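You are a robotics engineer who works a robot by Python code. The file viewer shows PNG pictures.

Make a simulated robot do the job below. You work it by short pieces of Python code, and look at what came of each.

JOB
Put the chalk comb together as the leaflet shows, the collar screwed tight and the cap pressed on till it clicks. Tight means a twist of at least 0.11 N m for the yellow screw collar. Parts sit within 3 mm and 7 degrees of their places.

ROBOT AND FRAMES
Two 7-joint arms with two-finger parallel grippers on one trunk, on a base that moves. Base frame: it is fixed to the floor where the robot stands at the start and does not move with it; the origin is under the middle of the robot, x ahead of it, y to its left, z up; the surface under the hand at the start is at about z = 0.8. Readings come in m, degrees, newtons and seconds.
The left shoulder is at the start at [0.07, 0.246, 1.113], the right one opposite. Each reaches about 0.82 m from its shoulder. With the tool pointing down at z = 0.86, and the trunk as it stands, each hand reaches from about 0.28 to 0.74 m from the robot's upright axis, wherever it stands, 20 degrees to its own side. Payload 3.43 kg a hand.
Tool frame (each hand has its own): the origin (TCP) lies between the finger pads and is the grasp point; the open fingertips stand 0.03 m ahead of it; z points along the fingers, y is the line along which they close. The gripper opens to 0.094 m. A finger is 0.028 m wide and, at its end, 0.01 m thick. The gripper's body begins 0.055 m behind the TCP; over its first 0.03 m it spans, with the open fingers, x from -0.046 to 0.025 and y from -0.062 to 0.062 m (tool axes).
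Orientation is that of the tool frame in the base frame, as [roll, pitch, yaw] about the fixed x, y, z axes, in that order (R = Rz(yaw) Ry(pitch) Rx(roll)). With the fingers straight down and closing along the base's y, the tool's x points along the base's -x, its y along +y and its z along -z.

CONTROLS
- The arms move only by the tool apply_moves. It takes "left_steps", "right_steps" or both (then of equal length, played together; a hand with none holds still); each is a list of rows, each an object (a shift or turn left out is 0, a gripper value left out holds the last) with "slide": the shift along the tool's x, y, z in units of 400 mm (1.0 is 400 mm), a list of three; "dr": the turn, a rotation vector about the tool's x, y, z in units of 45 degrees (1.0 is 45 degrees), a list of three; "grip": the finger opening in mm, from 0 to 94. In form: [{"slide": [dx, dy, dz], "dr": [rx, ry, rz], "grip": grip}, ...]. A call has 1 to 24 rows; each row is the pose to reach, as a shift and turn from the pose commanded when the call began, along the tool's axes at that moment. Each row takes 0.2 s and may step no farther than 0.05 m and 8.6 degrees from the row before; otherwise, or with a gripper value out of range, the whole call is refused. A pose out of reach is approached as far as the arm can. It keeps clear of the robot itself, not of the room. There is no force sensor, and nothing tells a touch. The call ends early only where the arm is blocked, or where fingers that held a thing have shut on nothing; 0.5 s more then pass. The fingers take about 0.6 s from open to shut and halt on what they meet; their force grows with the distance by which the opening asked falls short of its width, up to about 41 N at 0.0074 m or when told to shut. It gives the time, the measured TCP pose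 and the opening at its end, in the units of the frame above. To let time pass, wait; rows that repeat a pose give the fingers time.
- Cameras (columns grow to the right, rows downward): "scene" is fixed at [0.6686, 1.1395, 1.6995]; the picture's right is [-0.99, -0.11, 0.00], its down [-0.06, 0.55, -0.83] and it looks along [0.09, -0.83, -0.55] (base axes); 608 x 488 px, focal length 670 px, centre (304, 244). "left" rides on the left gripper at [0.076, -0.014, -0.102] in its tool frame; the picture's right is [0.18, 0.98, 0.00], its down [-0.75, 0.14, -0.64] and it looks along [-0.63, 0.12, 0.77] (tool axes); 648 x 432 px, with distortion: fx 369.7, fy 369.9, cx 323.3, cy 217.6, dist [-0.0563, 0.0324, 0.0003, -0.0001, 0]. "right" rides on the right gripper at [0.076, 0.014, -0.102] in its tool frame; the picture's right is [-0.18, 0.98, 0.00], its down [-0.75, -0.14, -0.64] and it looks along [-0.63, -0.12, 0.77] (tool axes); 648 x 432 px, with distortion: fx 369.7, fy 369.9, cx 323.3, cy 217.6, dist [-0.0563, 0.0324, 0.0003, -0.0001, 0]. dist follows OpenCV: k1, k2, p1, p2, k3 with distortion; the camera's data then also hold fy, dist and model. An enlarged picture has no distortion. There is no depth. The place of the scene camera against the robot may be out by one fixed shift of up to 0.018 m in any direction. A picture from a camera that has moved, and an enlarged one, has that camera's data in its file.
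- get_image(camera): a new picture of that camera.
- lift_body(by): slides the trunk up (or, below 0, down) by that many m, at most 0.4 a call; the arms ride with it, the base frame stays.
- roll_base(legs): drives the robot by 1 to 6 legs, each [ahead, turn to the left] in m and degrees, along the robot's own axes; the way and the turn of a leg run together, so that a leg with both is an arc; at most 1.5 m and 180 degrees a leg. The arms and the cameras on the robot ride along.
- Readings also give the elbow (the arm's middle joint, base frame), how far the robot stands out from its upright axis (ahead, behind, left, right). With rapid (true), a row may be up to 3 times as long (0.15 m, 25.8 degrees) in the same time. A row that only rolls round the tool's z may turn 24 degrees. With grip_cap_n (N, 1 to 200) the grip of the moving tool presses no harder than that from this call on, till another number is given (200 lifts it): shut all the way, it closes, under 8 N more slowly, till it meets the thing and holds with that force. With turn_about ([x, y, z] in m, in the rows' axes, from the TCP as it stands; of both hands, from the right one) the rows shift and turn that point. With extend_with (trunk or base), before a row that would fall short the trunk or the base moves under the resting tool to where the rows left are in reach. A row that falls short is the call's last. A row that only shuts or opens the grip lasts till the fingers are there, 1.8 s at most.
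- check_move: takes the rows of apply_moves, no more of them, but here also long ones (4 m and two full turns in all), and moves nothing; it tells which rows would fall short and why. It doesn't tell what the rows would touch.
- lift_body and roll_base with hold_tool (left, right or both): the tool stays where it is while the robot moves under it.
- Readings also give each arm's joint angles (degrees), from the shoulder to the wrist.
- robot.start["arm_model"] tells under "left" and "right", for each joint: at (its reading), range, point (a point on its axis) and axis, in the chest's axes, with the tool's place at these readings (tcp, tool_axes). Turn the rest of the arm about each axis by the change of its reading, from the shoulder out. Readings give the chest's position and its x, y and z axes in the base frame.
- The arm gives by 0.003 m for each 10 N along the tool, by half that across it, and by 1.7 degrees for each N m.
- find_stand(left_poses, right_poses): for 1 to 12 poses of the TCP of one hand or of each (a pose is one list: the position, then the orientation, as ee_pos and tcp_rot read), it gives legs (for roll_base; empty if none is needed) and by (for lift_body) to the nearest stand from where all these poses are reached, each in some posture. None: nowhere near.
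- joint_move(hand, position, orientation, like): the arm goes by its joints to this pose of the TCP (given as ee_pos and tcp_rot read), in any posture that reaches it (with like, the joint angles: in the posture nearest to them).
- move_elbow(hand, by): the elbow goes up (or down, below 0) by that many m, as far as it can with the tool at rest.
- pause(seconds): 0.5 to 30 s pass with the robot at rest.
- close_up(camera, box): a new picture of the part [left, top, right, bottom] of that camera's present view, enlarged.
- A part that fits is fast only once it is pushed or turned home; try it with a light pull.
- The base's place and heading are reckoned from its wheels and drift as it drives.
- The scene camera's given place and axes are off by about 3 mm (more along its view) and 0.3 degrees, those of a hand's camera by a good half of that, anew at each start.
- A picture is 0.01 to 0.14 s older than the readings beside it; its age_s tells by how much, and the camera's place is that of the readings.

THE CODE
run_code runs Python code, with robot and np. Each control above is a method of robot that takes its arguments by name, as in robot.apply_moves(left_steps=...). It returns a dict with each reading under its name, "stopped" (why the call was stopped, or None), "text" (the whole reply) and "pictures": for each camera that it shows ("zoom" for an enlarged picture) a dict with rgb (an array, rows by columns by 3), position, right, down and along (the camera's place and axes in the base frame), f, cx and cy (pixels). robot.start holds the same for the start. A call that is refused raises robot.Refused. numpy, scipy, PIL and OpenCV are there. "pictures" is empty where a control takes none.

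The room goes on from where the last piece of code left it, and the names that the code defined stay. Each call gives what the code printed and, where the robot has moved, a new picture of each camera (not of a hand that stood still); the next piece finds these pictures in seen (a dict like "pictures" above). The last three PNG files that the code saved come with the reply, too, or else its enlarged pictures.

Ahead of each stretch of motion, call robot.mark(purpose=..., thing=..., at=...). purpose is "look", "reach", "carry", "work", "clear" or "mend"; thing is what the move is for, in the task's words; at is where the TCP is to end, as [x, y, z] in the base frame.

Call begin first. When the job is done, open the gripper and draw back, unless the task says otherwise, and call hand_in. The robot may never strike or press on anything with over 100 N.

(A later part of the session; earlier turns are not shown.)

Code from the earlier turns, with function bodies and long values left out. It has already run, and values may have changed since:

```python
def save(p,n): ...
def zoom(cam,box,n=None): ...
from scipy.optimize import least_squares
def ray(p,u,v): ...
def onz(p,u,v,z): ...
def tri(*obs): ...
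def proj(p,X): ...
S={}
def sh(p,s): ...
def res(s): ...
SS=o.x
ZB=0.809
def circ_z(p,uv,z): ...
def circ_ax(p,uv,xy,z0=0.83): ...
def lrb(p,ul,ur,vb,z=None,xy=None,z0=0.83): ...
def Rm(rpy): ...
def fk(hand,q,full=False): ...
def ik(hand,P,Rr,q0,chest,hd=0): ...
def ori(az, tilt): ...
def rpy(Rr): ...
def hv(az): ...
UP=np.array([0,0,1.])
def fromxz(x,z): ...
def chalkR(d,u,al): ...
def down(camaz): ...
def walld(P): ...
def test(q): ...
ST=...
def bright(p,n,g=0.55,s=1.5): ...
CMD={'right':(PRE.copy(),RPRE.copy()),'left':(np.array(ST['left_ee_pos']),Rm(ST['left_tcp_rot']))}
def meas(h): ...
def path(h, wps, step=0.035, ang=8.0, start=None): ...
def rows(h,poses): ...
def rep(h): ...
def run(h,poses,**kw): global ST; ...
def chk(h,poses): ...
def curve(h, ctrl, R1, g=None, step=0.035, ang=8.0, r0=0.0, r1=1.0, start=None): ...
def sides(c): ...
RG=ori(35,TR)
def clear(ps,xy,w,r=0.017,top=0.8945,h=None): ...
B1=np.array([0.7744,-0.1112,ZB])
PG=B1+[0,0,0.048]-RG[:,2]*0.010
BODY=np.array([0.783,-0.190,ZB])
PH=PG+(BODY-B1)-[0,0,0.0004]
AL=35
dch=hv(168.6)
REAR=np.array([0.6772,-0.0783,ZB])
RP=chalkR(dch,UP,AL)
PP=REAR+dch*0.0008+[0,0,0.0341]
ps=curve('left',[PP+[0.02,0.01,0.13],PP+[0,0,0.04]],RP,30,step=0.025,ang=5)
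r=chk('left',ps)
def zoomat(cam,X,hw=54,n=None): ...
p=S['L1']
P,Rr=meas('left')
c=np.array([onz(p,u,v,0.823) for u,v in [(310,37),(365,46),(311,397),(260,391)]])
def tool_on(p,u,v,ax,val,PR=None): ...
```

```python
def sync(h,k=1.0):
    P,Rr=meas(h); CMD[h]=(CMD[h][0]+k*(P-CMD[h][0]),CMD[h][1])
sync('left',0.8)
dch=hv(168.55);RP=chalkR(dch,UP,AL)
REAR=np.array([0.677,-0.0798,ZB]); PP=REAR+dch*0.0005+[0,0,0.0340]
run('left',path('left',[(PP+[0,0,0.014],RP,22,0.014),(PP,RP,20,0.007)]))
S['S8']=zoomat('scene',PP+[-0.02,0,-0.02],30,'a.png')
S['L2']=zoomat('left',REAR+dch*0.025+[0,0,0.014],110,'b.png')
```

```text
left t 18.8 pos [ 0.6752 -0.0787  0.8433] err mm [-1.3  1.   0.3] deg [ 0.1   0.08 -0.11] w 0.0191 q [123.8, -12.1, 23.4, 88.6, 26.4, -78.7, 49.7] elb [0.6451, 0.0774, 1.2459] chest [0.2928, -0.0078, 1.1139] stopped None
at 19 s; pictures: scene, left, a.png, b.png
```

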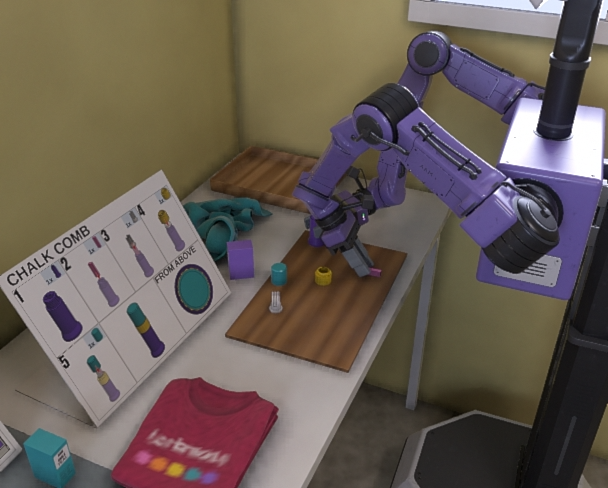

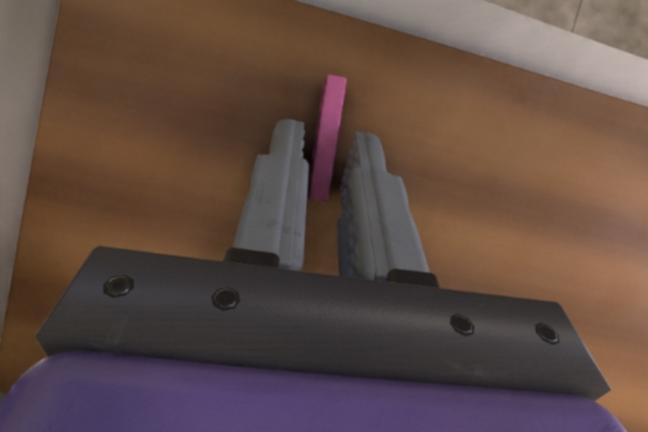

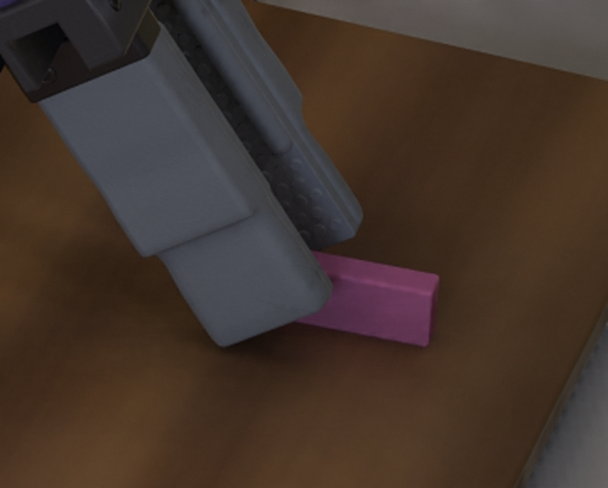

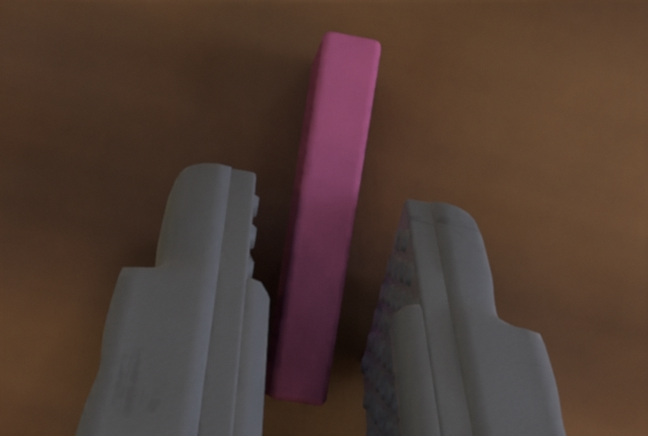

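```python
p=S['L2'];P,Rr=meas('left')
for z in (0.823,0.821):
    c=np.array([onz(p,u,v,z) for u,v in [(326,30),(382,40),(325,405),(272,399)]]); print(c.mean(0),Rr.T@(c.mean(0)-P)); sides(c)
fw=P+Rr@[0.014,0,0.03]; lo=P+Rr@[-0.014,0,0.03]
print('free',(c[:2].mean(0)-fw)@dch,'low',lo)
print(proj(S['S8'],P+Rr@[-0.014,0.02,0.03]),proj(S['S8'],P+Rr@[0.014,0.02,0.03]),proj(S['S8'],c+[0,0,0.002]))
```

```text
[ 0.6525 -0.0747  0.823 ] [ 0.0072 -0.0007  0.0299]
   7.65 79.1
   49.59 -11.8
   7.36 -99.6
   49.75 168.6
[ 0.6523 -0.0745  0.821 ] [ 0.0063 -0.0005  0.0317]
   7.75 79.1
   50.26 -11.8
   7.46 -99.6
   50.42 168.6
free 0.01979614927493526 low [ 0.6695 -0.0775  0.8107]
[[222.1801 345.6085]] [[328.6207 304.729 ]] [[441.2015 272.984 ]
 [433.9778 292.8089]
 [209.8667 251.3078]
 [216.9122 232.4311]]
at 19 s; pictures: none, as the robot has not moved
```

```python
run('left',path('left',[(CMD['left'][0],RP,0)]),grip_cap_n=15)
S['L3']=zoomat('left',REAR+dch*0.025+[0,0,0.014],110,'a.png')
c6=np.array([onz(S['R6'],*b,0.8962) for b in [(421,314),(100,273),(197,153),(511,183)]]); print(c6.mean(0)); sides(c6)
TIP=np.array([0.0237,0,0.050])
TOP=np.array([0.782,-0.190,0.895]); SAZ=98.3
RI=chalkR(-UP,hv(SAZ),AL)
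PI=TOP+[0,0,0.012]-RI@TIP
ps=curve('left',[PP+[0,0.01,0.11],PI+hv(SAZ)*0.05+[-0.02,0,0.05],PI+[0,0,0.008]],RI,0,step=0.018,ang=6,r0=0.12,r1=0.85)+[(PI,RI,0)]
chk('left',ps)
for P,Rr,g in ps: print(P,P+Rr@TIP,P+Rr@[0.105,-0.014,-0.11],P+Rr@[0,-0.062,-0.055],P+Rr@[0,0.062,-0.055])
```

```text
left t 20.0 pos [ 0.6753 -0.0787  0.8433] err mm [-1.2  1.   0.3] deg [ 0.1   0.08 -0.11] w 0.0071 q [123.9, -12.1, 23.4, 88.6, 26.4, -78.6, 49.6] elb [0.6451, 0.0774, 1.2459] chest [0.2929, -0.0078, 1.1139] stopped None
[ 0.7809 -0.1918  0.8962]
   17.41 98.2
   10.06 8.2
   17.47 -81.4
   10.18 -172.2
every row is in reach
[ 0.6772 -0.0785  0.8609] [ 0.63   -0.069   0.8335] [ 0.6519 -0.0877  1.0112] [ 0.6958 -0.1455  0.9059] [ 0.7204 -0.024   0.9059]
[ 0.6793 -0.0783  0.8787] [ 0.6322 -0.0688  0.8513] [ 0.654  -0.0875  1.029 ] [ 0.6979 -0.1453  0.9238] [ 0.7225 -0.0238  0.9238]
[ 0.6815 -0.0788  0.8904] [ 0.6365 -0.0688  0.8598] [ 0.6475 -0.0774  1.0392] [ 0.6942 -0.1437  0.9403] [ 0.7248 -0.0236  0.9346]
[ 0.6842 -0.0797  0.901 ] [ 0.6418 -0.0695  0.867 ] [ 0.6414 -0.0666  1.047 ] [ 0.6904 -0.1416  0.9557] [ 0.7277 -0.0239  0.9442]
[ 0.6874 -0.081   0.9109] [ 0.6477 -0.071   0.8737] [ 0.6366 -0.056   1.0528] [ 0.6869 -0.1394  0.9698] [ 0.7311 -0.0247  0.9532]
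[ 0.691  -0.0827  0.9202] [ 0.6542 -0.0733  0.88  ] [ 0.6332 -0.0458  1.0567] [ 0.6838 -0.1369  0.9826] [ 0.7351 -0.026   0.9616]
[ 0.695  -0.0848  0.9289] [ 0.6613 -0.0763  0.8859] [ 0.6311 -0.036   1.0587] [ 0.6811 -0.1343  0.994 ] [ 0.7395 -0.0277  0.9692]
[ 0.6994 -0.0873  0.9369] [ 0.6688 -0.0801  0.8914] [ 0.6305 -0.0267  1.059 ] [ 0.6789 -0.1315  1.004 ] [ 0.7444 -0.0299  0.9763]
[ 0.704  -0.0902  0.9443] [ 0.6767 -0.0845  0.8965] [ 0.6312 -0.0181  1.0576] [ 0.6772 -0.1287  1.0126] [ 0.7496 -0.0325  0.9827]
[ 0.7089 -0.0933  0.9509] [ 0.6848 -0.0895  0.9012] [ 0.6334 -0.0103  1.0545] [ 0.676  -0.1258  1.0197] [ 0.7551 -0.0356  0.9884]
[ 0.714  -0.0968  0.9569] [ 0.6932 -0.0951  0.9056] [ 0.637  -0.0033  1.0499] [ 0.6753 -0.1229  1.0254] [ 0.7609 -0.0391  0.9934]
[ 0.7192 -0.1006  0.9621] [ 0.7017 -0.1013  0.9096] [0.6419 0.0027 1.0439] [ 0.6751 -0.12    1.0295] [ 0.7669 -0.043   0.9978]
[ 0.7246 -0.1046  0.9666] [ 0.7103 -0.108   0.9132] [0.6482 0.0076 1.0365] [ 0.6755 -0.1173  1.0321] [ 0.7731 -0.0472  1.0015]
[ 0.73   -0.109   0.9703] [ 0.7188 -0.1152  0.9165] [0.6557 0.0114 1.0279] [ 0.6764 -0.1147  1.0333] [ 0.7794 -0.0518  1.0045]
[ 0.7355 -0.1135  0.9733] [ 0.7272 -0.1228  0.9194] [0.6644 0.014  1.0182] [ 0.6779 -0.1123  1.033 ] [ 0.7857 -0.0567  1.0068]
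[ 0.7409 -0.1183  0.9755] [ 0.7354 -0.1307  0.9219] [0.6743 0.0153 1.0075] [ 0.68   -0.1102  1.0312] [ 0.792  -0.0619  1.0085]
[ 0.7462 -0.1233  0.9769] [ 0.7433 -0.139   0.924 ] [0.6851 0.0154 0.996 ] [ 0.6826 -0.1084  1.028 ] [ 0.7982 -0.0674  1.0094]
[ 0.7515 -0.1284  0.9776] [ 0.7509 -0.1475  0.9256] [0.6969 0.0141 0.9838] [ 0.6858 -0.107   1.0234] [ 0.8043 -0.0732  1.0096]
[ 0.7565 -0.1338  0.9774] [ 0.7581 -0.1562  0.9268] [0.7094 0.0114 0.9709] [ 0.6895 -0.1061  1.0174] [ 0.8102 -0.0792  1.0091]
[ 0.7614 -0.1392  0.9763] [ 0.7647 -0.1651  0.9275] [0.7227 0.0073 0.9577] [ 0.6936 -0.1056  1.0102] [ 0.8159 -0.0854  1.0079]
[ 0.7697 -0.1499  0.9721] [ 0.7737 -0.177   0.924 ] [ 0.7342 -0.0031  0.9492] [ 0.7019 -0.1142  1.0036] [ 0.8246 -0.0963  1.0036]
[ 0.778  -0.1629  0.9631] [ 0.782 -0.19   0.915] [ 0.7425 -0.0162  0.9402] [ 0.7102 -0.1273  0.9946] [ 0.8329 -0.1094  0.9946]
[ 0.778  -0.1629  0.9551] [ 0.782 -0.19   0.907] [ 0.7425 -0.0162  0.9322] [ 0.7102 -0.1273  0.9866] [ 0.8329 -0.1094  0.9866]
at 20 s; pictures: scene, left, a.png
```

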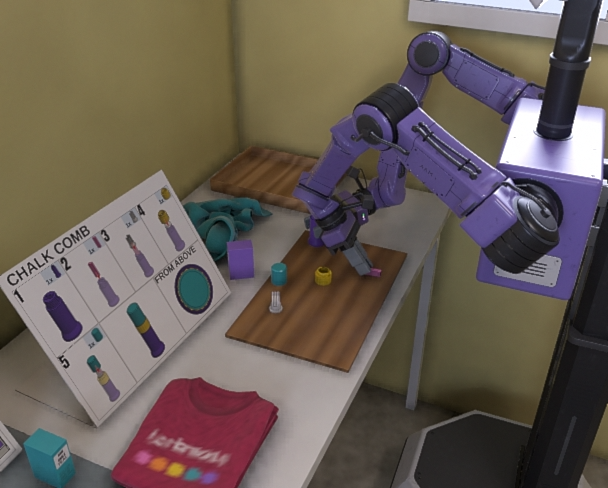

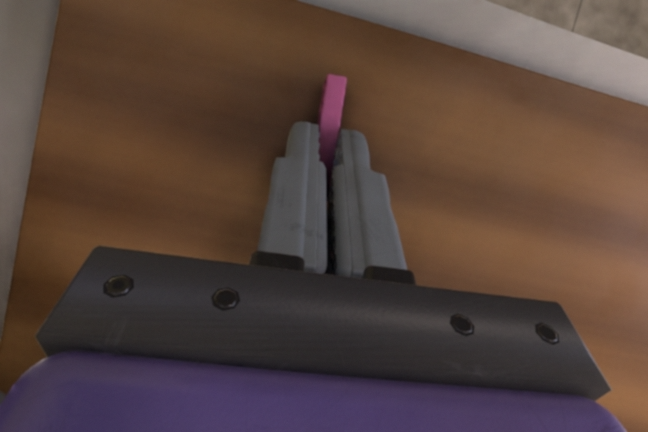

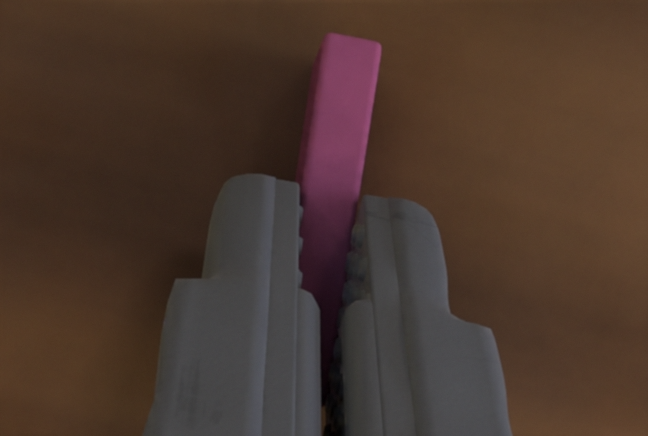

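```python
robot.mark(purpose='carry',thing='pink chalk',at=(PI-[0,0,0.028]).tolist())
run('left',ps)
S['L4']=zoomat('left',TOP+[0,0,0.012],75,'a.png')
S['R7']=zoom('right',[205,0,400,130],'b.png')
S['S9']=zoomat('scene',TOP+[0,0,0.01],30,'c.png')
```

```text
left t 25.0 pos [ 0.7759 -0.1629  0.9551] err mm [-2.1  0.   0. ] deg [-0.4  -0.06 -0.3 ] w 0.0071 q [123.2, 28.7, 45.2, 112.4, -32.8, -1.4, -36.7] elb [0.6823, 0.2678, 1.2399] chest [0.293, -0.0076, 1.1139] stopped None
at 25 s; pictures: scene, left, a.png, b.png, c.png
```

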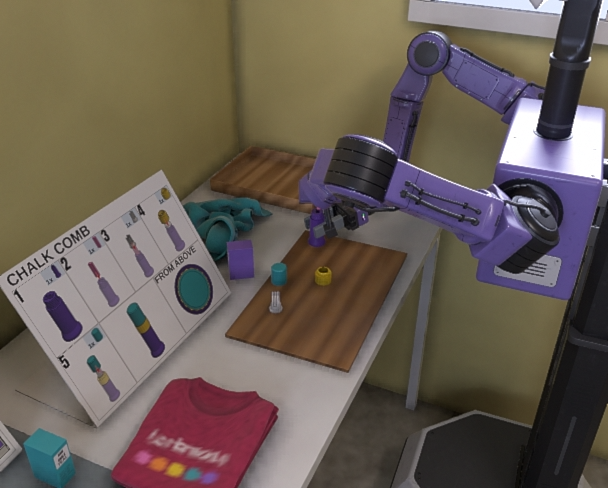

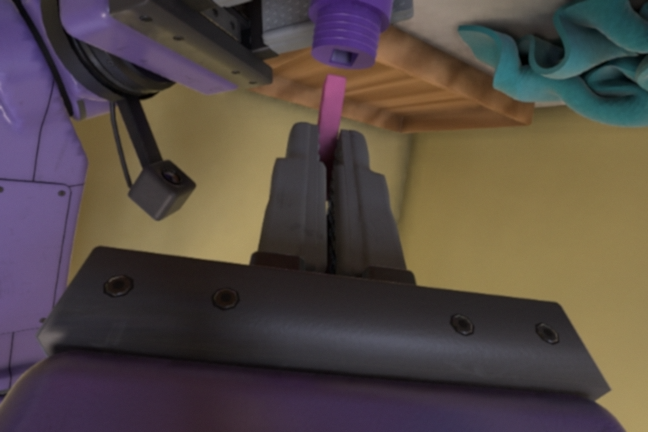

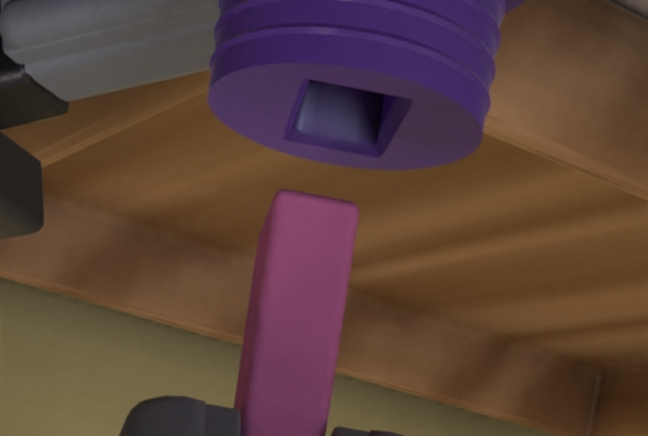

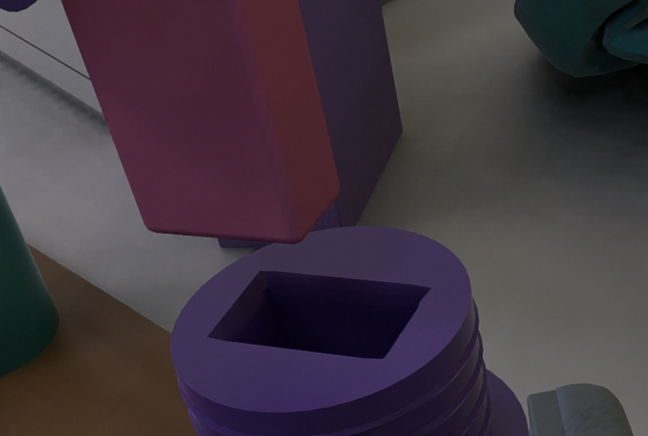

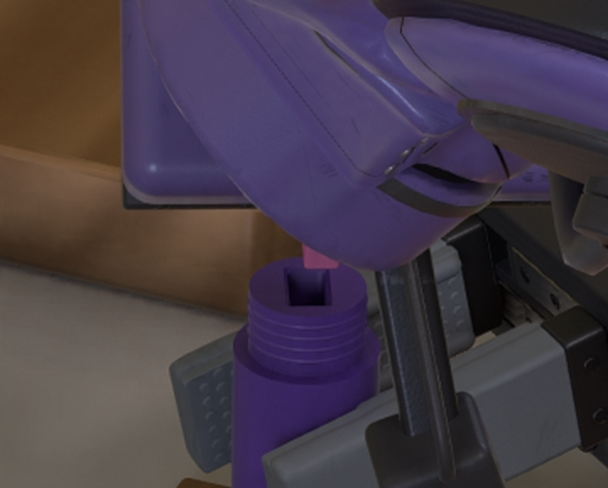

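```python
Lp,Rp=S['L4'],S['R7']
sl=[]
for a,b in [((284,139),(384,358)),((307,78),(207,336)),((413,99),(260,270)),((380,157),(432,288))]:
    X,e=tri((Lp,*a),(Rp,*b)); print(X,e); sl.append(X)
sl=np.array(sl);sides(sl);print('slot',sl.mean(0))
A,e=tri((Lp,277,188),(Rp,146,231));print(A,e)
Bq,e=tri((Lp,258,238),(Rp,299,244));print(Bq,e, np.linalg.norm(A-Bq),np.degrees(np.arctan2(*(A-Bq)[1::-1])))
print(onz(Lp,359,204,A[2]),onz(Rp,341,189,Bq[2]))
cc=(A+Bq)/2+hv(8.3)*0.0036; print('chalk end',cc,'offset',(sl.mean(0)-cc)*1000)
P,Rr=meas('left');print(P+Rr@TIP, meas('right')[0])
# lean of chalk edges in right view
def on_plane(p,u,v,X0,n):
    o,d=ray(p,u,v); return o+d*((X0-o)@n)/(d@n)
for uv in [(62,0),(143,222)]: print(on_plane(Rp,*uv,A,hv(8.3)))
for uv in [(328,420),(358,212)]: print(on_plane(Lp,*uv,A,hv(98.3)))
```

```text
[ 0.7784 -0.2006  0.8961] [0.77, 0.77]
[ 0.7759 -0.1832  0.8961] [0.81, 0.81]
[ 0.7858 -0.1817  0.8961] [0.75, 0.75]
[ 0.7885 -0.1991  0.896 ] [0.78, 0.78]
   17.59 98.4
   10.08 8.4
   17.58 -81.4
   10.15 -171.5
slot [ 0.7822 -0.1911  0.896 ]
[ 0.7744 -0.1818  0.9067] [0.69, 0.69]
[ 0.7763 -0.1965  0.9073] [0.94, 0.94] 0.0148400343430884 97.36537717471057
[ 0.783  -0.1825  0.9067] [ 0.7824 -0.1961  0.9073]
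chalk end [ 0.7789 -0.1886  0.907 ] offset [  3.213   -2.4964 -10.9426]
[ 0.7798 -0.1903  0.9072] [ 0.7738 -0.1956  0.8597]
[ 0.7744 -0.1814  0.9237]
[ 0.7744 -0.1813  0.9067]
[ 0.7826 -0.1806  0.927 ]
[ 0.7825 -0.1806  0.908 ]
at 25 s; pictures: none, as the robot has not moved
```

```python
def nudge(h,d,g=None,step=0.005,R1=None,**kw):
    return run(h,path(h,[(CMD[h][0]+np.array(d)/1000,CMD[h][1] if R1 is None else R1,g,step)]),**kw)
nudge('left',[2.8,-2.6,-8.5])
S['L5']=zoomat('left',TOP+[0,0,0.006],60,'a.png')
S['R8']=zoom('right',[205,0,400,130],'b.png')
```

```text
left t 25.9 pos [ 0.7805 -0.1662  0.946 ] err mm [-0.3 -0.7 -0.6] deg [-0.3  -0.04 -0.3 ] w 0.0071 q [121.2, 28.3, 45.7, 111.1, -33.3, -1.2, -37.2] elb [0.6876, 0.2626, 1.2316] chest [0.293, -0.0077, 1.1139] stopped None
at 26 s; pictures: scene, left, a.png, b.png
```

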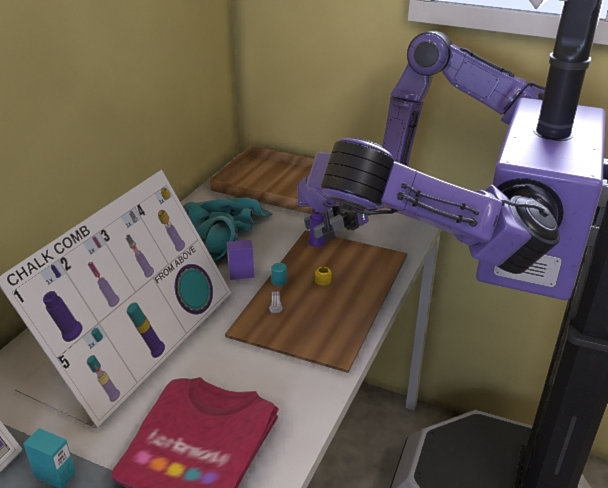

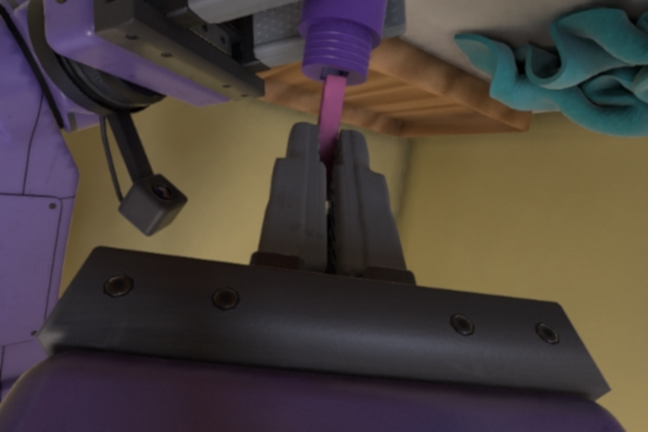

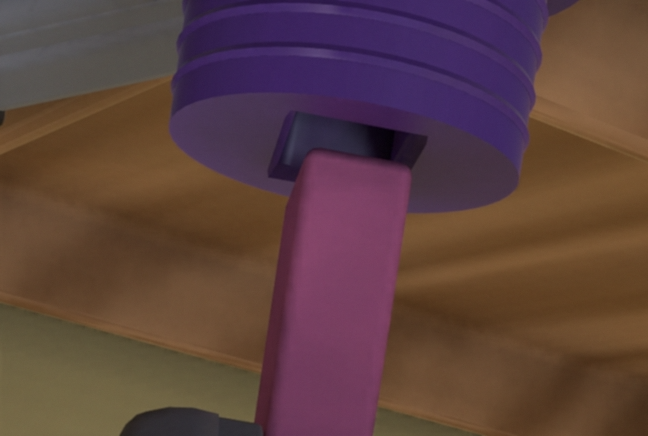

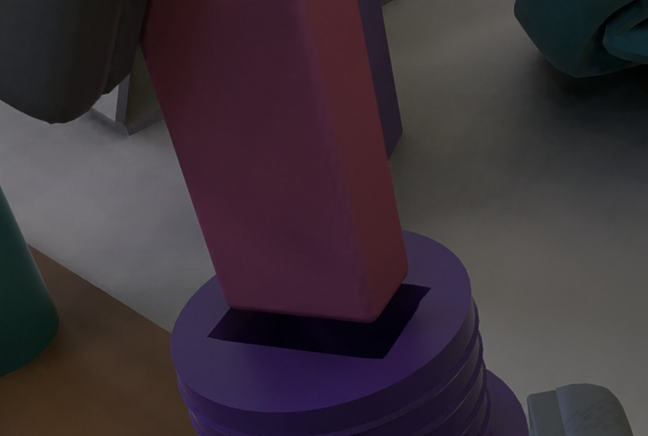

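```python
Lp,Rp=S['L5'],S['R8']
s1=tri((Lp,292,110),(Rp,207,336))[0]; s2=tri((Lp,428,136),(Rp,260,270))[0]; s0=tri((Lp,268,176),(Rp,384,358))[0]
A=tri((Lp,308,149),(Rp,227,307))[0]; Bq=tri((Lp,287,207),(Rp,374,323))[0]
print((A-s1)*1000,(Bq-s0)*1000)
off=((s0+s1)/2-(A+Bq)/2)@hv(98.3)*1000; print('along slot',off)
d=hv(98.3)*off-hv(8.3)*0.3
if abs(off)<1.2:
    robot.mark(purpose='work',thing='pink chalk',at=(CMD['left'][0]-[0,0,0.018]).tolist())
    P0=CMD['left'][0]+d/1000
    run('left',path('left',[(P0-[0,0,0.001],RI,0),(P0-[0,0,0.0175],RI,0,0.004)]))
S['L6']=zoomat('left',TOP+[0,0,0.006],60,'a.png')
S['R9']=zoom('right',[205,0,400,130],'b.png')
```

```text
[ 1.9625 -1.5162  1.9606] [1.5094 1.4336 2.3049]
along slot 0.2914776775452419
left t 27.4 pos [ 0.7784 -0.1648  0.9293] err mm [-2.1  0.5  0.2] deg [-0.29 -0.1  -0.02] w 0.0071 q [118.7, 28.0, 45.4, 110.6, -34.7, 0.6, -38.6] elb [0.6859, 0.26, 1.2227] chest [0.2929, -0.0077, 1.1139] stopped None
at 27 s; pictures: scene, left, a.png, b.png
```

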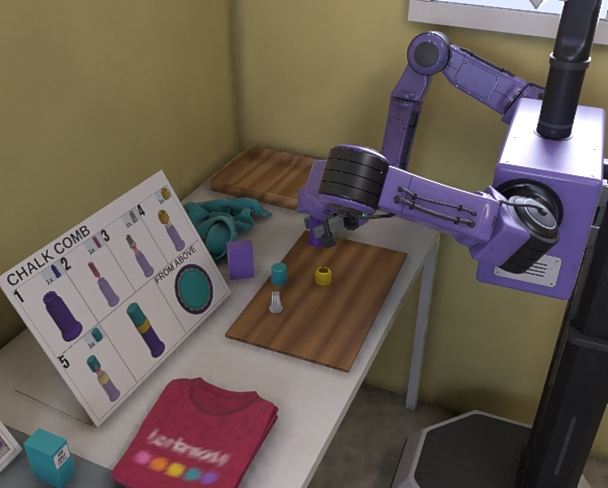

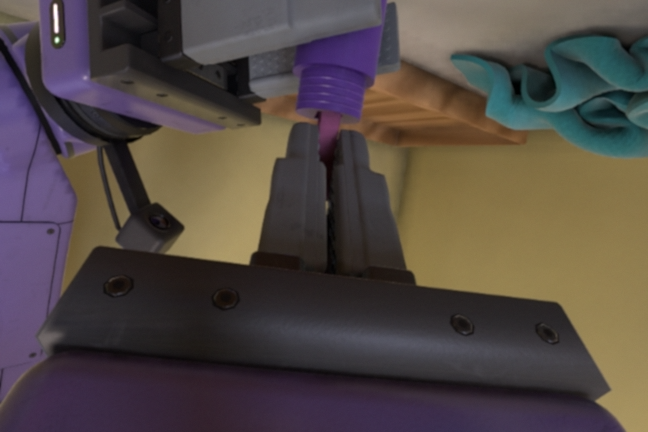

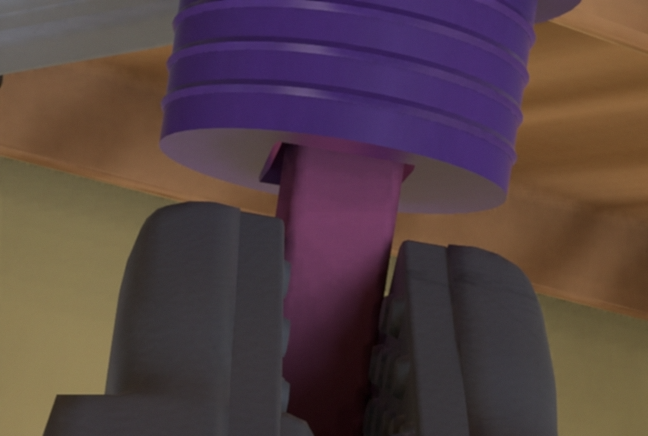

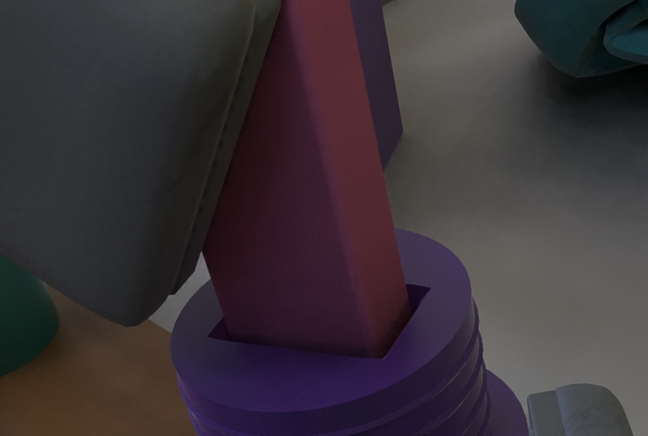

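```python
nudge('left',[0,0,-3.0],step=0.002)
S['L7']=zoomat('left',TOP+[0,0,0.006],60,'a.png')
S['R10']=zoom('right',[205,0,400,130],'b.png')
print(meas('right')[0])
```

```text
left t 28.0 pos [ 0.7797 -0.1647  0.9286] err mm [-0.8  0.6  2.5] deg [-0.48 -0.18 -0.04] w 0.0071 q [118.6, 28.0, 45.4, 110.5, -34.8, 0.7, -38.7] elb [0.6944, 0.2629, 1.2206] chest [0.2927, -0.0076, 1.1139] stopped None
[ 0.7738 -0.1955  0.8596]
at 28 s; pictures: scene, a.png, b.png
```

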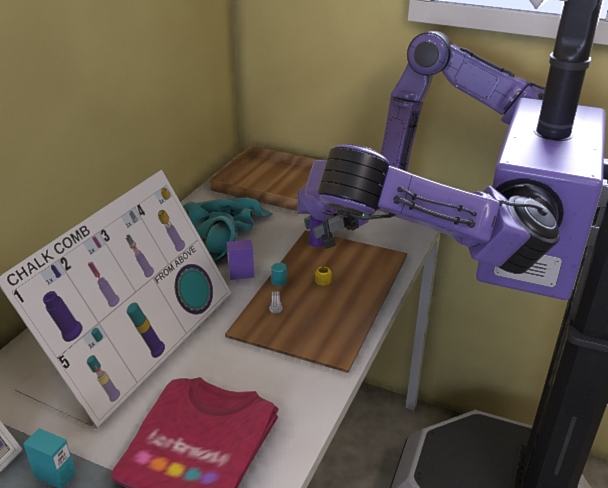

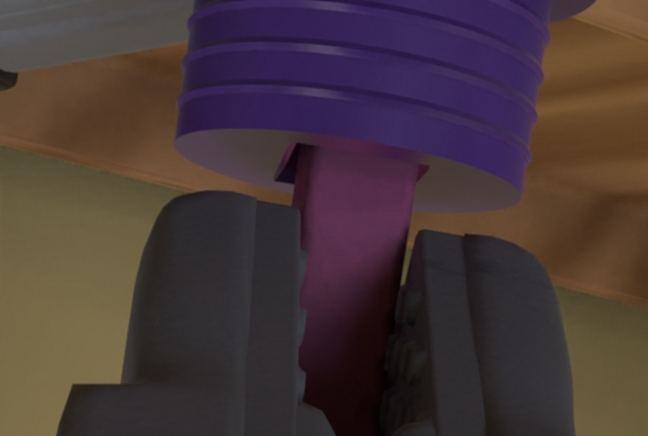

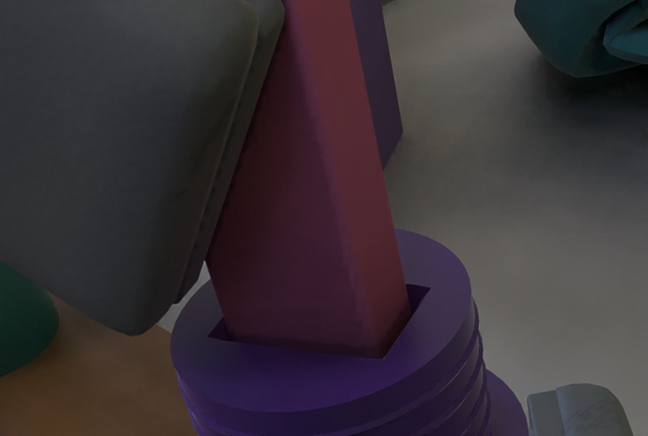

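```python
COMB=np.array([0.8425,0.0727,ZB]); RC=down(188.7)
P0=CMD['left'][0]+[0,0,0.002]
robot.mark(purpose='clear',thing='pink chalk',at=(P0+hv(98.3)*0.03+[0,0,0.025]).tolist())
ok=run('left',path('left',[(P0,RI,30),(P0,RI,32),(P0+hv(98.3)*0.03+[0,0,0.025],RI,44,0.014)]))
S['L8']=zoomat('left',TOP+[0,0,0.02],90,'b.png')
robot.mark(purpose='reach',thing='grey comb',at=(COMB+[0,0,0.035]).tolist())
ps=curve('left',[CMD['left'][0]+hv(98.3)*0.05+[0,0,0.02],COMB+[0,-0.01,0.14],COMB+[0,0,0.088]],RC,44,step=0.02,ang=6,r0=0.08,r1=0.9)
r=chk('left',ps)
if ok and 'every row' in r['text']: run('left',ps)
S['L9']=zoomat('left',COMB+[0,0,0.02],66,'a.png')
S['S10']=zoomat('scene',TOP+[0,0,0.015],28,'c.png')
```

```text
left t 29.6 pos [ 0.7746 -0.1346  0.9539] err mm [-1.6  1.   0.8] deg [ 0.03 -0.23  0.13] w 0.0441 q [124.7, 33.9, 43.3, 116.3, -34.2, -2.3, -38.0] elb [0.6767, 0.2946, 1.2356] chest [0.2928, -0.0075, 1.1139] stopped None
every row is in reach
left t 33.8 pos [0.8421 0.0739 0.8971] err mm [-0.4  1.2  0.1] deg [ 0.21 -0.07  0.2 ] w 0.0441 q [142.3, -5.2, 0.7, 102.2, 17.7, -46.6, 35.4] elb [0.6131, 0.1345, 1.3227] chest [0.293, -0.0076, 1.1139] stopped None
at 34 s; pictures: scene, left, b.png, a.png, c.png
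```

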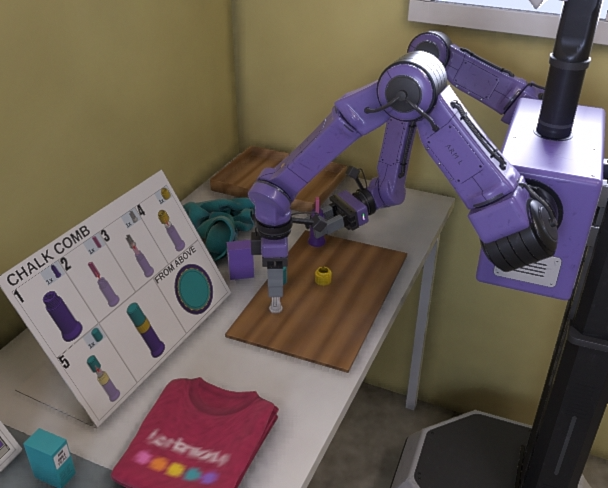

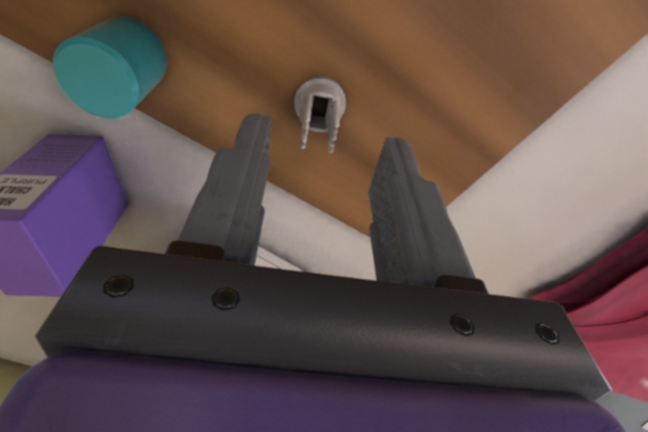

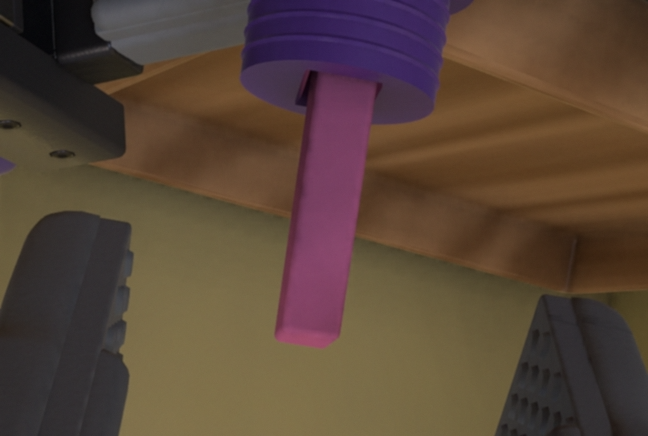

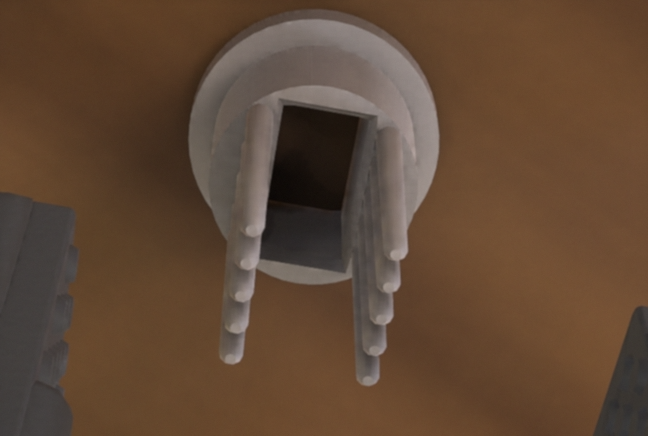

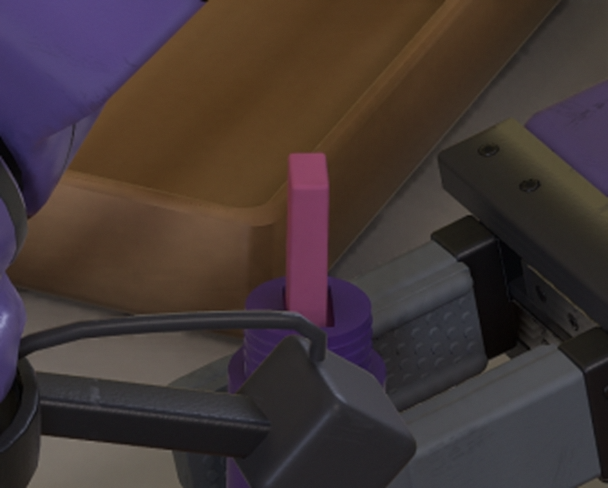

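```python
p=S['L9'];P,Rr=meas('left')
c=np.array([onz(p,u,v,0.848) for u,v in [(251,231),(397,256),(367,381),(229,359)]]); print(c.mean(0),Rr.T@(c.mean(0)-P)); sides(c)
c=np.array([onz(p,u,v,0.823) for u,v in [(278,97),(378,116),(347,274),(252,257)]]); print(c.mean(0),Rr.T@(c.mean(0)-P)); sides(c)
f=circ_z(p,[(189,135),(205,75),(250,35),(315,19),(385,42),(428,90),(439,140),(424,195),(202,190)],0.812);print(f,Rr.T@(np.r_[f[0][:2],0.812]-P))
a,b=onz(p,270,200,ZB),onz(p,340,211,ZB);print(a,b,np.linalg.norm(a-b))
print('chalk top',tri((S['L8'],308,339),(S['S10'],308,171)), onz(S['S10'],308,171,0.9287), onz(sh(S['S6'],SS),284,80,0.8947))
```

```text
[0.8427 0.0711 0.848 ] [-0.0001 -0.0031  0.0491]
   13.4 99.0
   13.13 8.3
   13.29 -80.8
   13.18 -171.2
[0.8422 0.071  0.823 ] [ 0.0005 -0.0032  0.0741]
   10.19 98.4
   17.52 9.6
   10.25 -81.6
   17.51 -170.6
(array([0.8421, 0.0709, 0.0134]), array([-0.0148,  0.2088, -0.0174, -0.0678, -0.1342,  0.066 ,  0.0808, -0.0134, -0.108 ])) [ 0.0006 -0.0033  0.0851]
[0.8511 0.0688 0.809 ] [0.8497 0.0767 0.809 ] 0.007938035662521058
chalk top (array([ 0.7812, -0.1848,  0.9316]), [0.36, 0.36]) [ 0.7819 -0.1895  0.9287] [ 0.7815 -0.1911  0.8947]
at 34 s; pictures: none, as the robot has not moved
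```

```python
P0=CMD['left'][0]+RC@[0.0003,-0.0025,0]; PC=np.r_[P0[:2],0.8435]
run('left',path('left',[(np.r_[P0[:2],0.884],RC,40,0.015),(np.r_[P0[:2],0.854],RC,33,0.015),(PC,RC,33,0.006)]))
S['L10']=zoomat('left',COMB+[0,0,0.018],90,'a.png')
S['S11']=zoomat('scene',COMB+[0,0,0.015],28,'b.png')
S['R11']=zoomat('right',COMB+[0,0,0.015],54,'c.png')
```

```text
left t 35.4 pos [0.8424 0.0728 0.8439] err mm [-0.2  2.6  0.4] deg [ 0.31 -0.05  0.2 ] w 0.032 q [134.4, -5.6, 0.5, 100.2, 16.3, -39.7, 33.4] elb [0.6361, 0.1234, 1.2919] chest [0.2929, -0.0077, 1.1139] stopped None
at 35 s; pictures: scene, left, a.png, b.png, c.png
```

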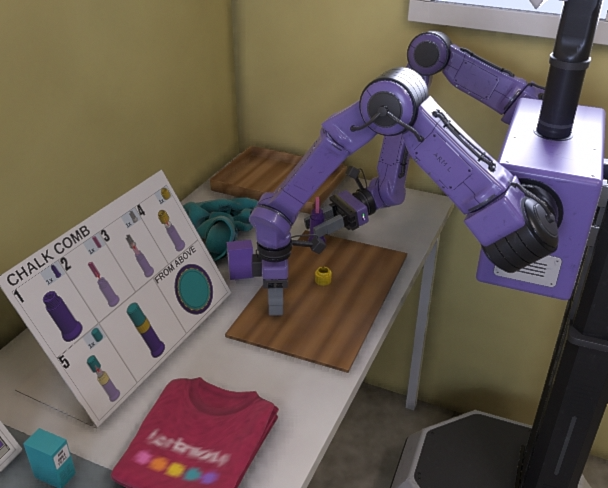

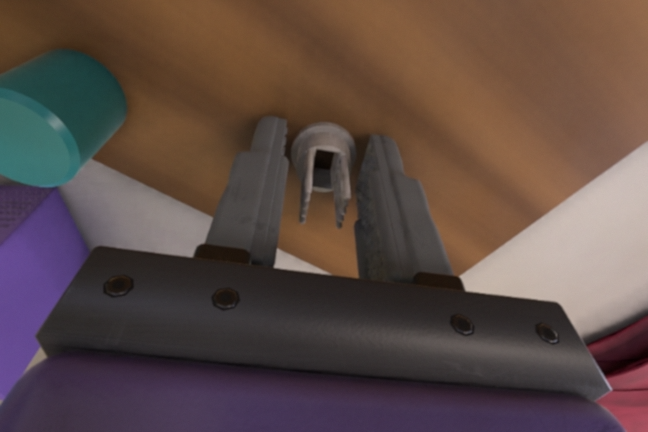

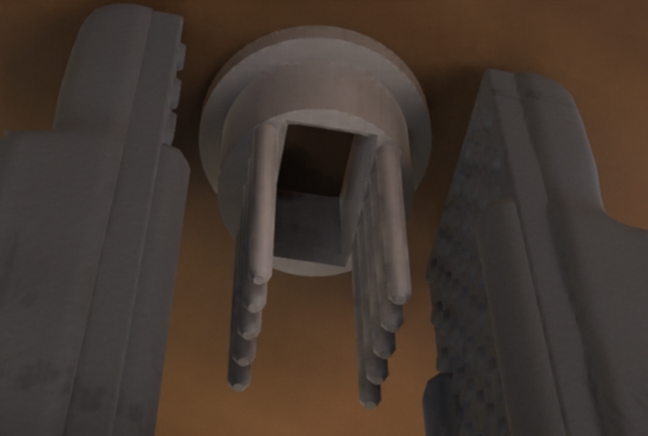

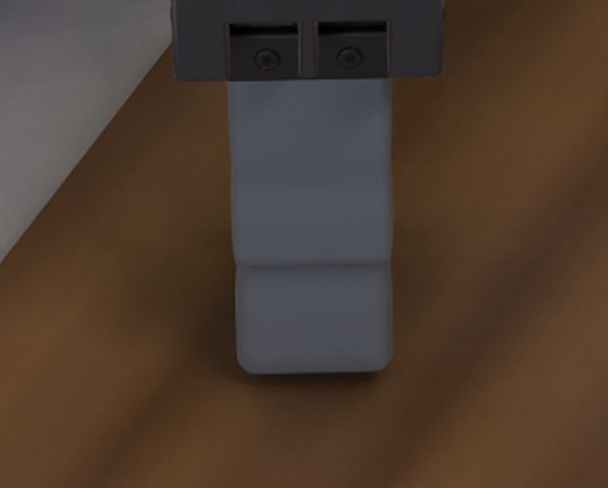

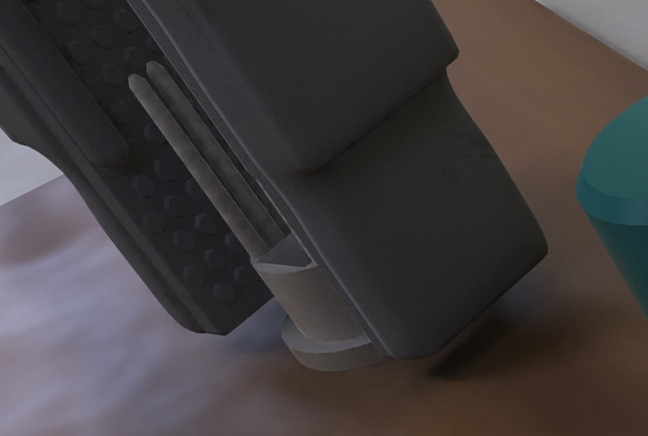

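```python
p=S['L10'];P,Rr=meas('left')
c=np.array([onz(p,u,v,0.848) for u,v in [(259,277),(400,299),(370,402),(238,385)]]); print(c.mean(0),Rr.T@(c.mean(0)-P)); sides(c)
f=circ_z(p,[(199,140),(213,90),(255,51),(312,38),(370,52),(414,88),(431,145),(420,190)],0.812);print(f,Rr.T@(np.r_[f[0][:2],0.812]-P))
p=S['R11']
print('flange bottom',circ_z(p,[(284,343),(305,364),(335,372),(372,364)],ZB))
print('finger tip corner',on_plane(p,222,335,P+Rr@[0.014,0,0],Rr[:,0]),on_plane(p,222,335,P+Rr@[0,0.017,0],Rr[:,1]),P+Rr@[0.014,0.017,0.03])
```

```text
[0.8427 0.0716 0.848 ] [-0.0001 -0.0012 -0.0041]
   13.22 98.4
   12.94 8.7
   13.13 -80.4
   13.22 -170.9
(array([0.8427, 0.0715, 0.0136]), array([-0.1885,  0.0216,  0.2171,  0.0868, -0.1371, -0.1034, -0.1158,  0.2193])) [-0.0001 -0.0015  0.0319]
flange bottom (array([0.8455, 0.0747, 0.018 ]), array([ 0.1019, -0.3831,  0.5023, -0.2211]))
finger tip corner [0.8256 0.0902 0.8125] [0.8246 0.0874 0.8136] [0.826  0.0876 0.814 ]
at 35 s; pictures: none, as the robot has not moved
```

```python
PC=CMD['left'][0]+RC@[0,-0.0006,0]
ok=run('left',path('left',[(PC,RC,28),(PC,RC,0)]),grip_cap_n=15)
S['L11']=zoom('left',[234,114,414,234],'a.png'); PR11=meas('left')
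RCI=down(98.3); CT=np.array([0.7820,-0.1912,0.9295])
PCI=CT+[0,0,0.0345+0.014]
ps=curve('left',[PC+[0,0,0.13],PCI+[0.015,0.07,0.045],PCI+[0,0,0.006]],RCI,0,step=0.022,ang=7,r0=0.12,r1=0.9)+[(PCI,RCI,0)]
r=chk('left',ps)
if ok and 0.019<ST['left_gripper_width']<0.024 and 'every row' in r['text']:
    robot.mark(purpose='carry',thing='grey comb',at=(TOP+[0,0,0.035]).tolist())
    run('left',ps)
    S['L12']=zoom('left',[234,94,414,234],'b.png')
    S['S12']=zoomat('scene',CT+[0,0,0.005],32,'c.png')
```

```text
left t 37.1 pos [0.842  0.0699 0.8422] err mm [-0.7  0.3 -1.3] deg [ 0.31 -0.05  0.2 ] w 0.0204 q [134.3, -5.7, 0.5, 100.1, 16.3, -39.7, 33.4] elb [0.6352, 0.1271, 1.2931] chest [0.2929, -0.0077, 1.1139] stopped None
every row is in reach
left t 41.2 pos [ 0.7825 -0.1901  0.979 ] err mm [0.5 1.1 1. ] deg [ 0.1   0.01 -0.2 ] w 0.0204 q [134.2, -13.8, 36.6, 72.2, 2.2, -75.8, -1.8] elb [0.6088, 0.0744, 1.2884] chest [0.293, -0.0075, 1.1142] stopped None
at 41 s; pictures: scene, left, a.png, b.png, c.png
```

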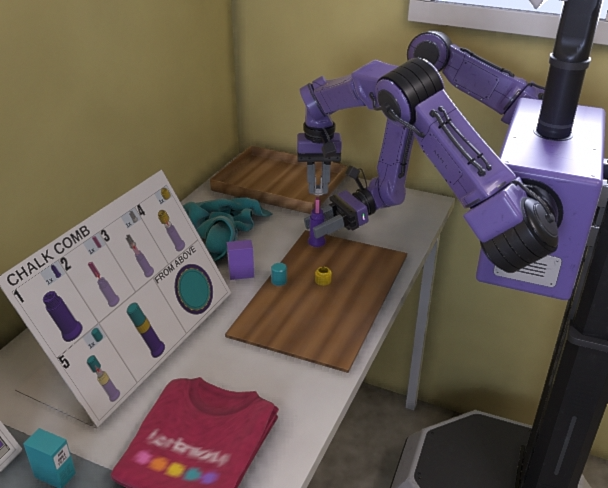

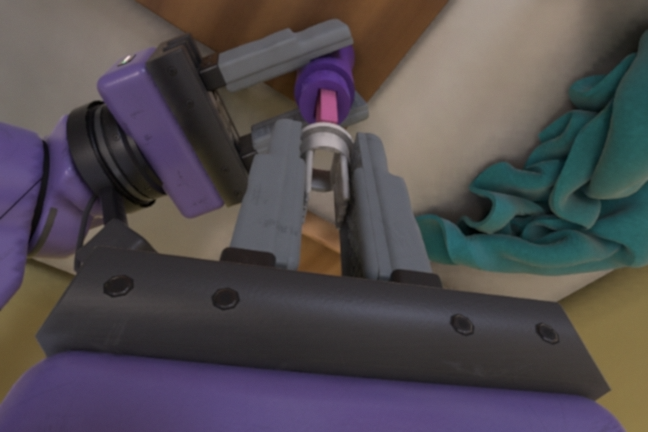

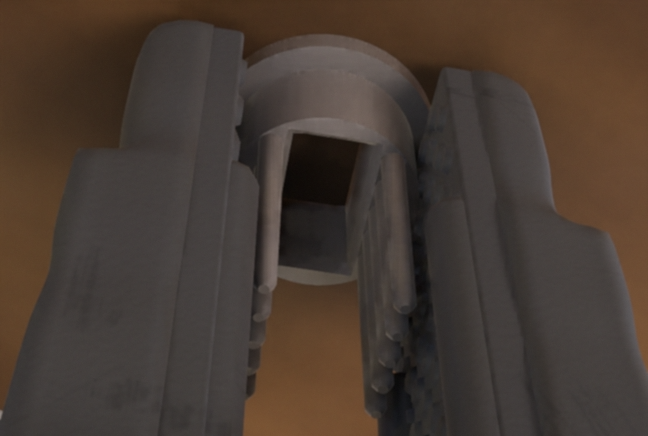

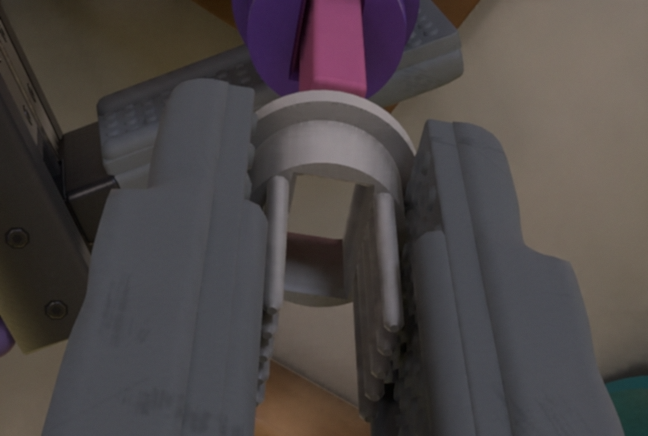

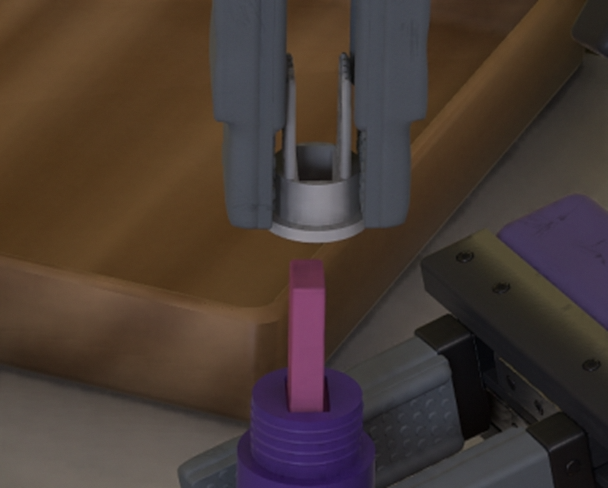

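```python
S['L13']=zoom('left',[272,72,380,152],'a.png')
S['S13']=zoomat('scene',CT+[0,0,0.0],26,'b.png')
S['R13']=zoom('right',[205,0,400,130],'c.png')
```

```text
at 41 s; pictures: a.png, b.png, c.png
```

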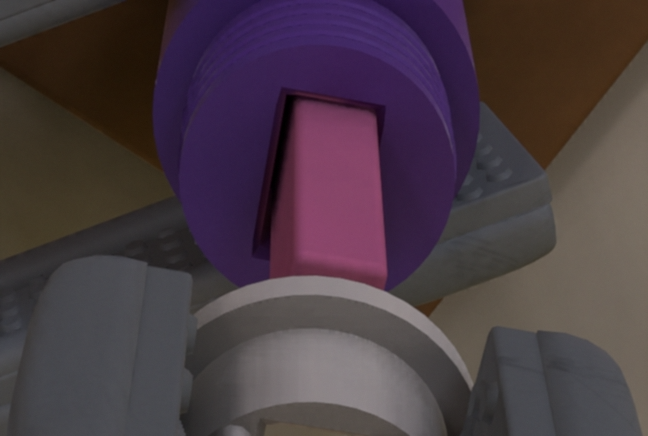

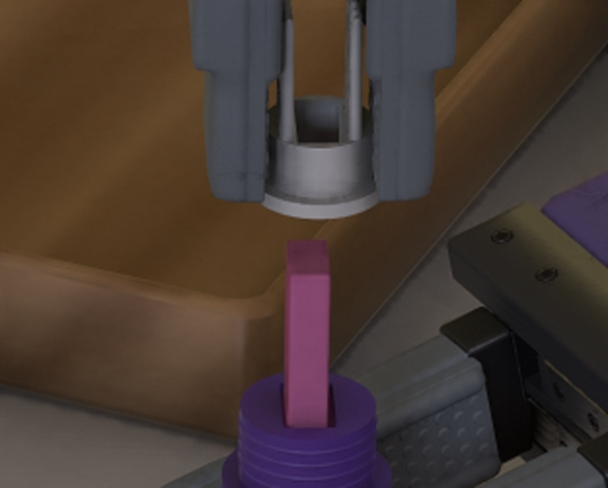

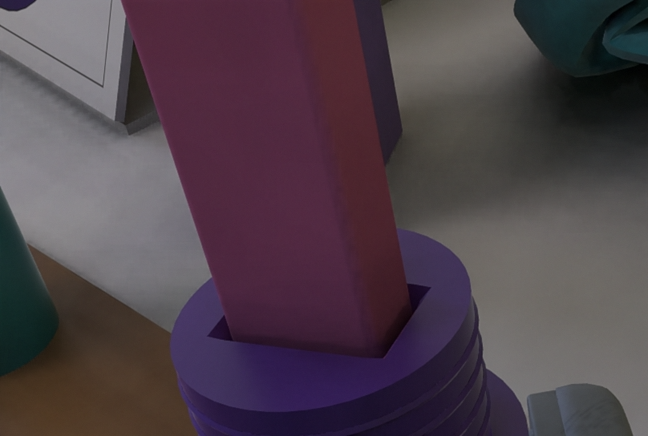

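```python
Lp,Sp=S['L13'],S['S13']
se,e=tri((Lp,332.5,96.5),(Sp,309.5,427.5));print('slot edge',se,e)
ce,e=tri((Lp,341,261),(Sp,309,275));print('chalk edge',ce,e)
def circ2(views,r,X0):
    def f(q): return np.concatenate([[(np.linalg.norm(onz(p,u,v,q[2])[:2]-q[:2])-r)*1000 for u,v in uv] for p,uv in views])
    o=least_squares(f,X0,x_scale=1e-3); return o.x,o.fun.round(2)
fl,e=circ2([(Lp,[(197,313),(250,285),(313,276),(380,288),(440,325),(470,375)]),(Sp,[(265,201),(285,213),(320,219),(355,215),(378,203)])],0.0136,CT+[0,0,0.014]);print('flange',fl,e)
cc=ce-hv(98.3)*0.0069; sc_=se-hv(98.3)*0.0088
print('chalk top',cc,'slot',sc_,'offset',(cc-fl)*1000)
# lateral offsets per camera
for p,uv,cuv in [(Lp,[(197,313),(250,285),(313,276),(380,288),(440,325),(470,375)],(341,261)),(Sp,[(265,201),(285,213),(320,219),(355,215),(378,203)],(309,275))]:
    o=least_squares(lambda q:[(np.linalg.norm(onz(p,u,v,fl[2])[:2]-q)-0.0136)*1000 for u,v in uv],fl[:2],x_scale=1e-3)
    print((onz(p,*cuv,ce[2])-hv(98.3)*0.0069)[:2]-o.x)
def azim(p,a,b,z): d=onz(p,*b,z)-onz(p,*a,z); return round(np.degrees(np.arctan2(d[1],d[0])),1),round(np.linalg.norm(d)*1000,2)
print('slot',azim(Lp,(280,87),(385,106),se[2]),azim(Lp,(253,254),(280,87),se[2]),'chalk',azim(Lp,(296,253),(386,269),ce[2]))
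print('tines',azim(S['L12'],(273,309),(393,329),fl[2]+0.039),azim(S['L12'],(288,232),(343,240),fl[2]))
P,Rr=meas('left');print(Rr.T@(fl-P))
```

```text
slot edge [ 0.7814 -0.1842  0.8935] [0.59, 0.59]
chalk edge [ 0.782  -0.1848  0.9279] [0.64, 0.64]
flange [ 0.7811 -0.1926  0.9439] [-1.17 -0.79 -0.36  0.26  0.9   1.01 -1.6  -0.49  0.45  0.98  0.79]
chalk top [ 0.783  -0.1916  0.9279] slot [ 0.7827 -0.1929  0.8935] offset [  1.8646   1.0113 -15.9525]
[0.0011 0.0009]
[0.0027 0.0012]
slot (np.float64(8.4), np.float64(10.26)) (np.float64(99.1), np.float64(17.25)) chalk (np.float64(8.0), np.float64(7.61))
tines (np.float64(7.0), np.float64(13.3)) (np.float64(9.0), np.float64(7.95))
[-0.0024 -0.0017  0.0351]
at 41 s; pictures: none, as the robot has not moved
```

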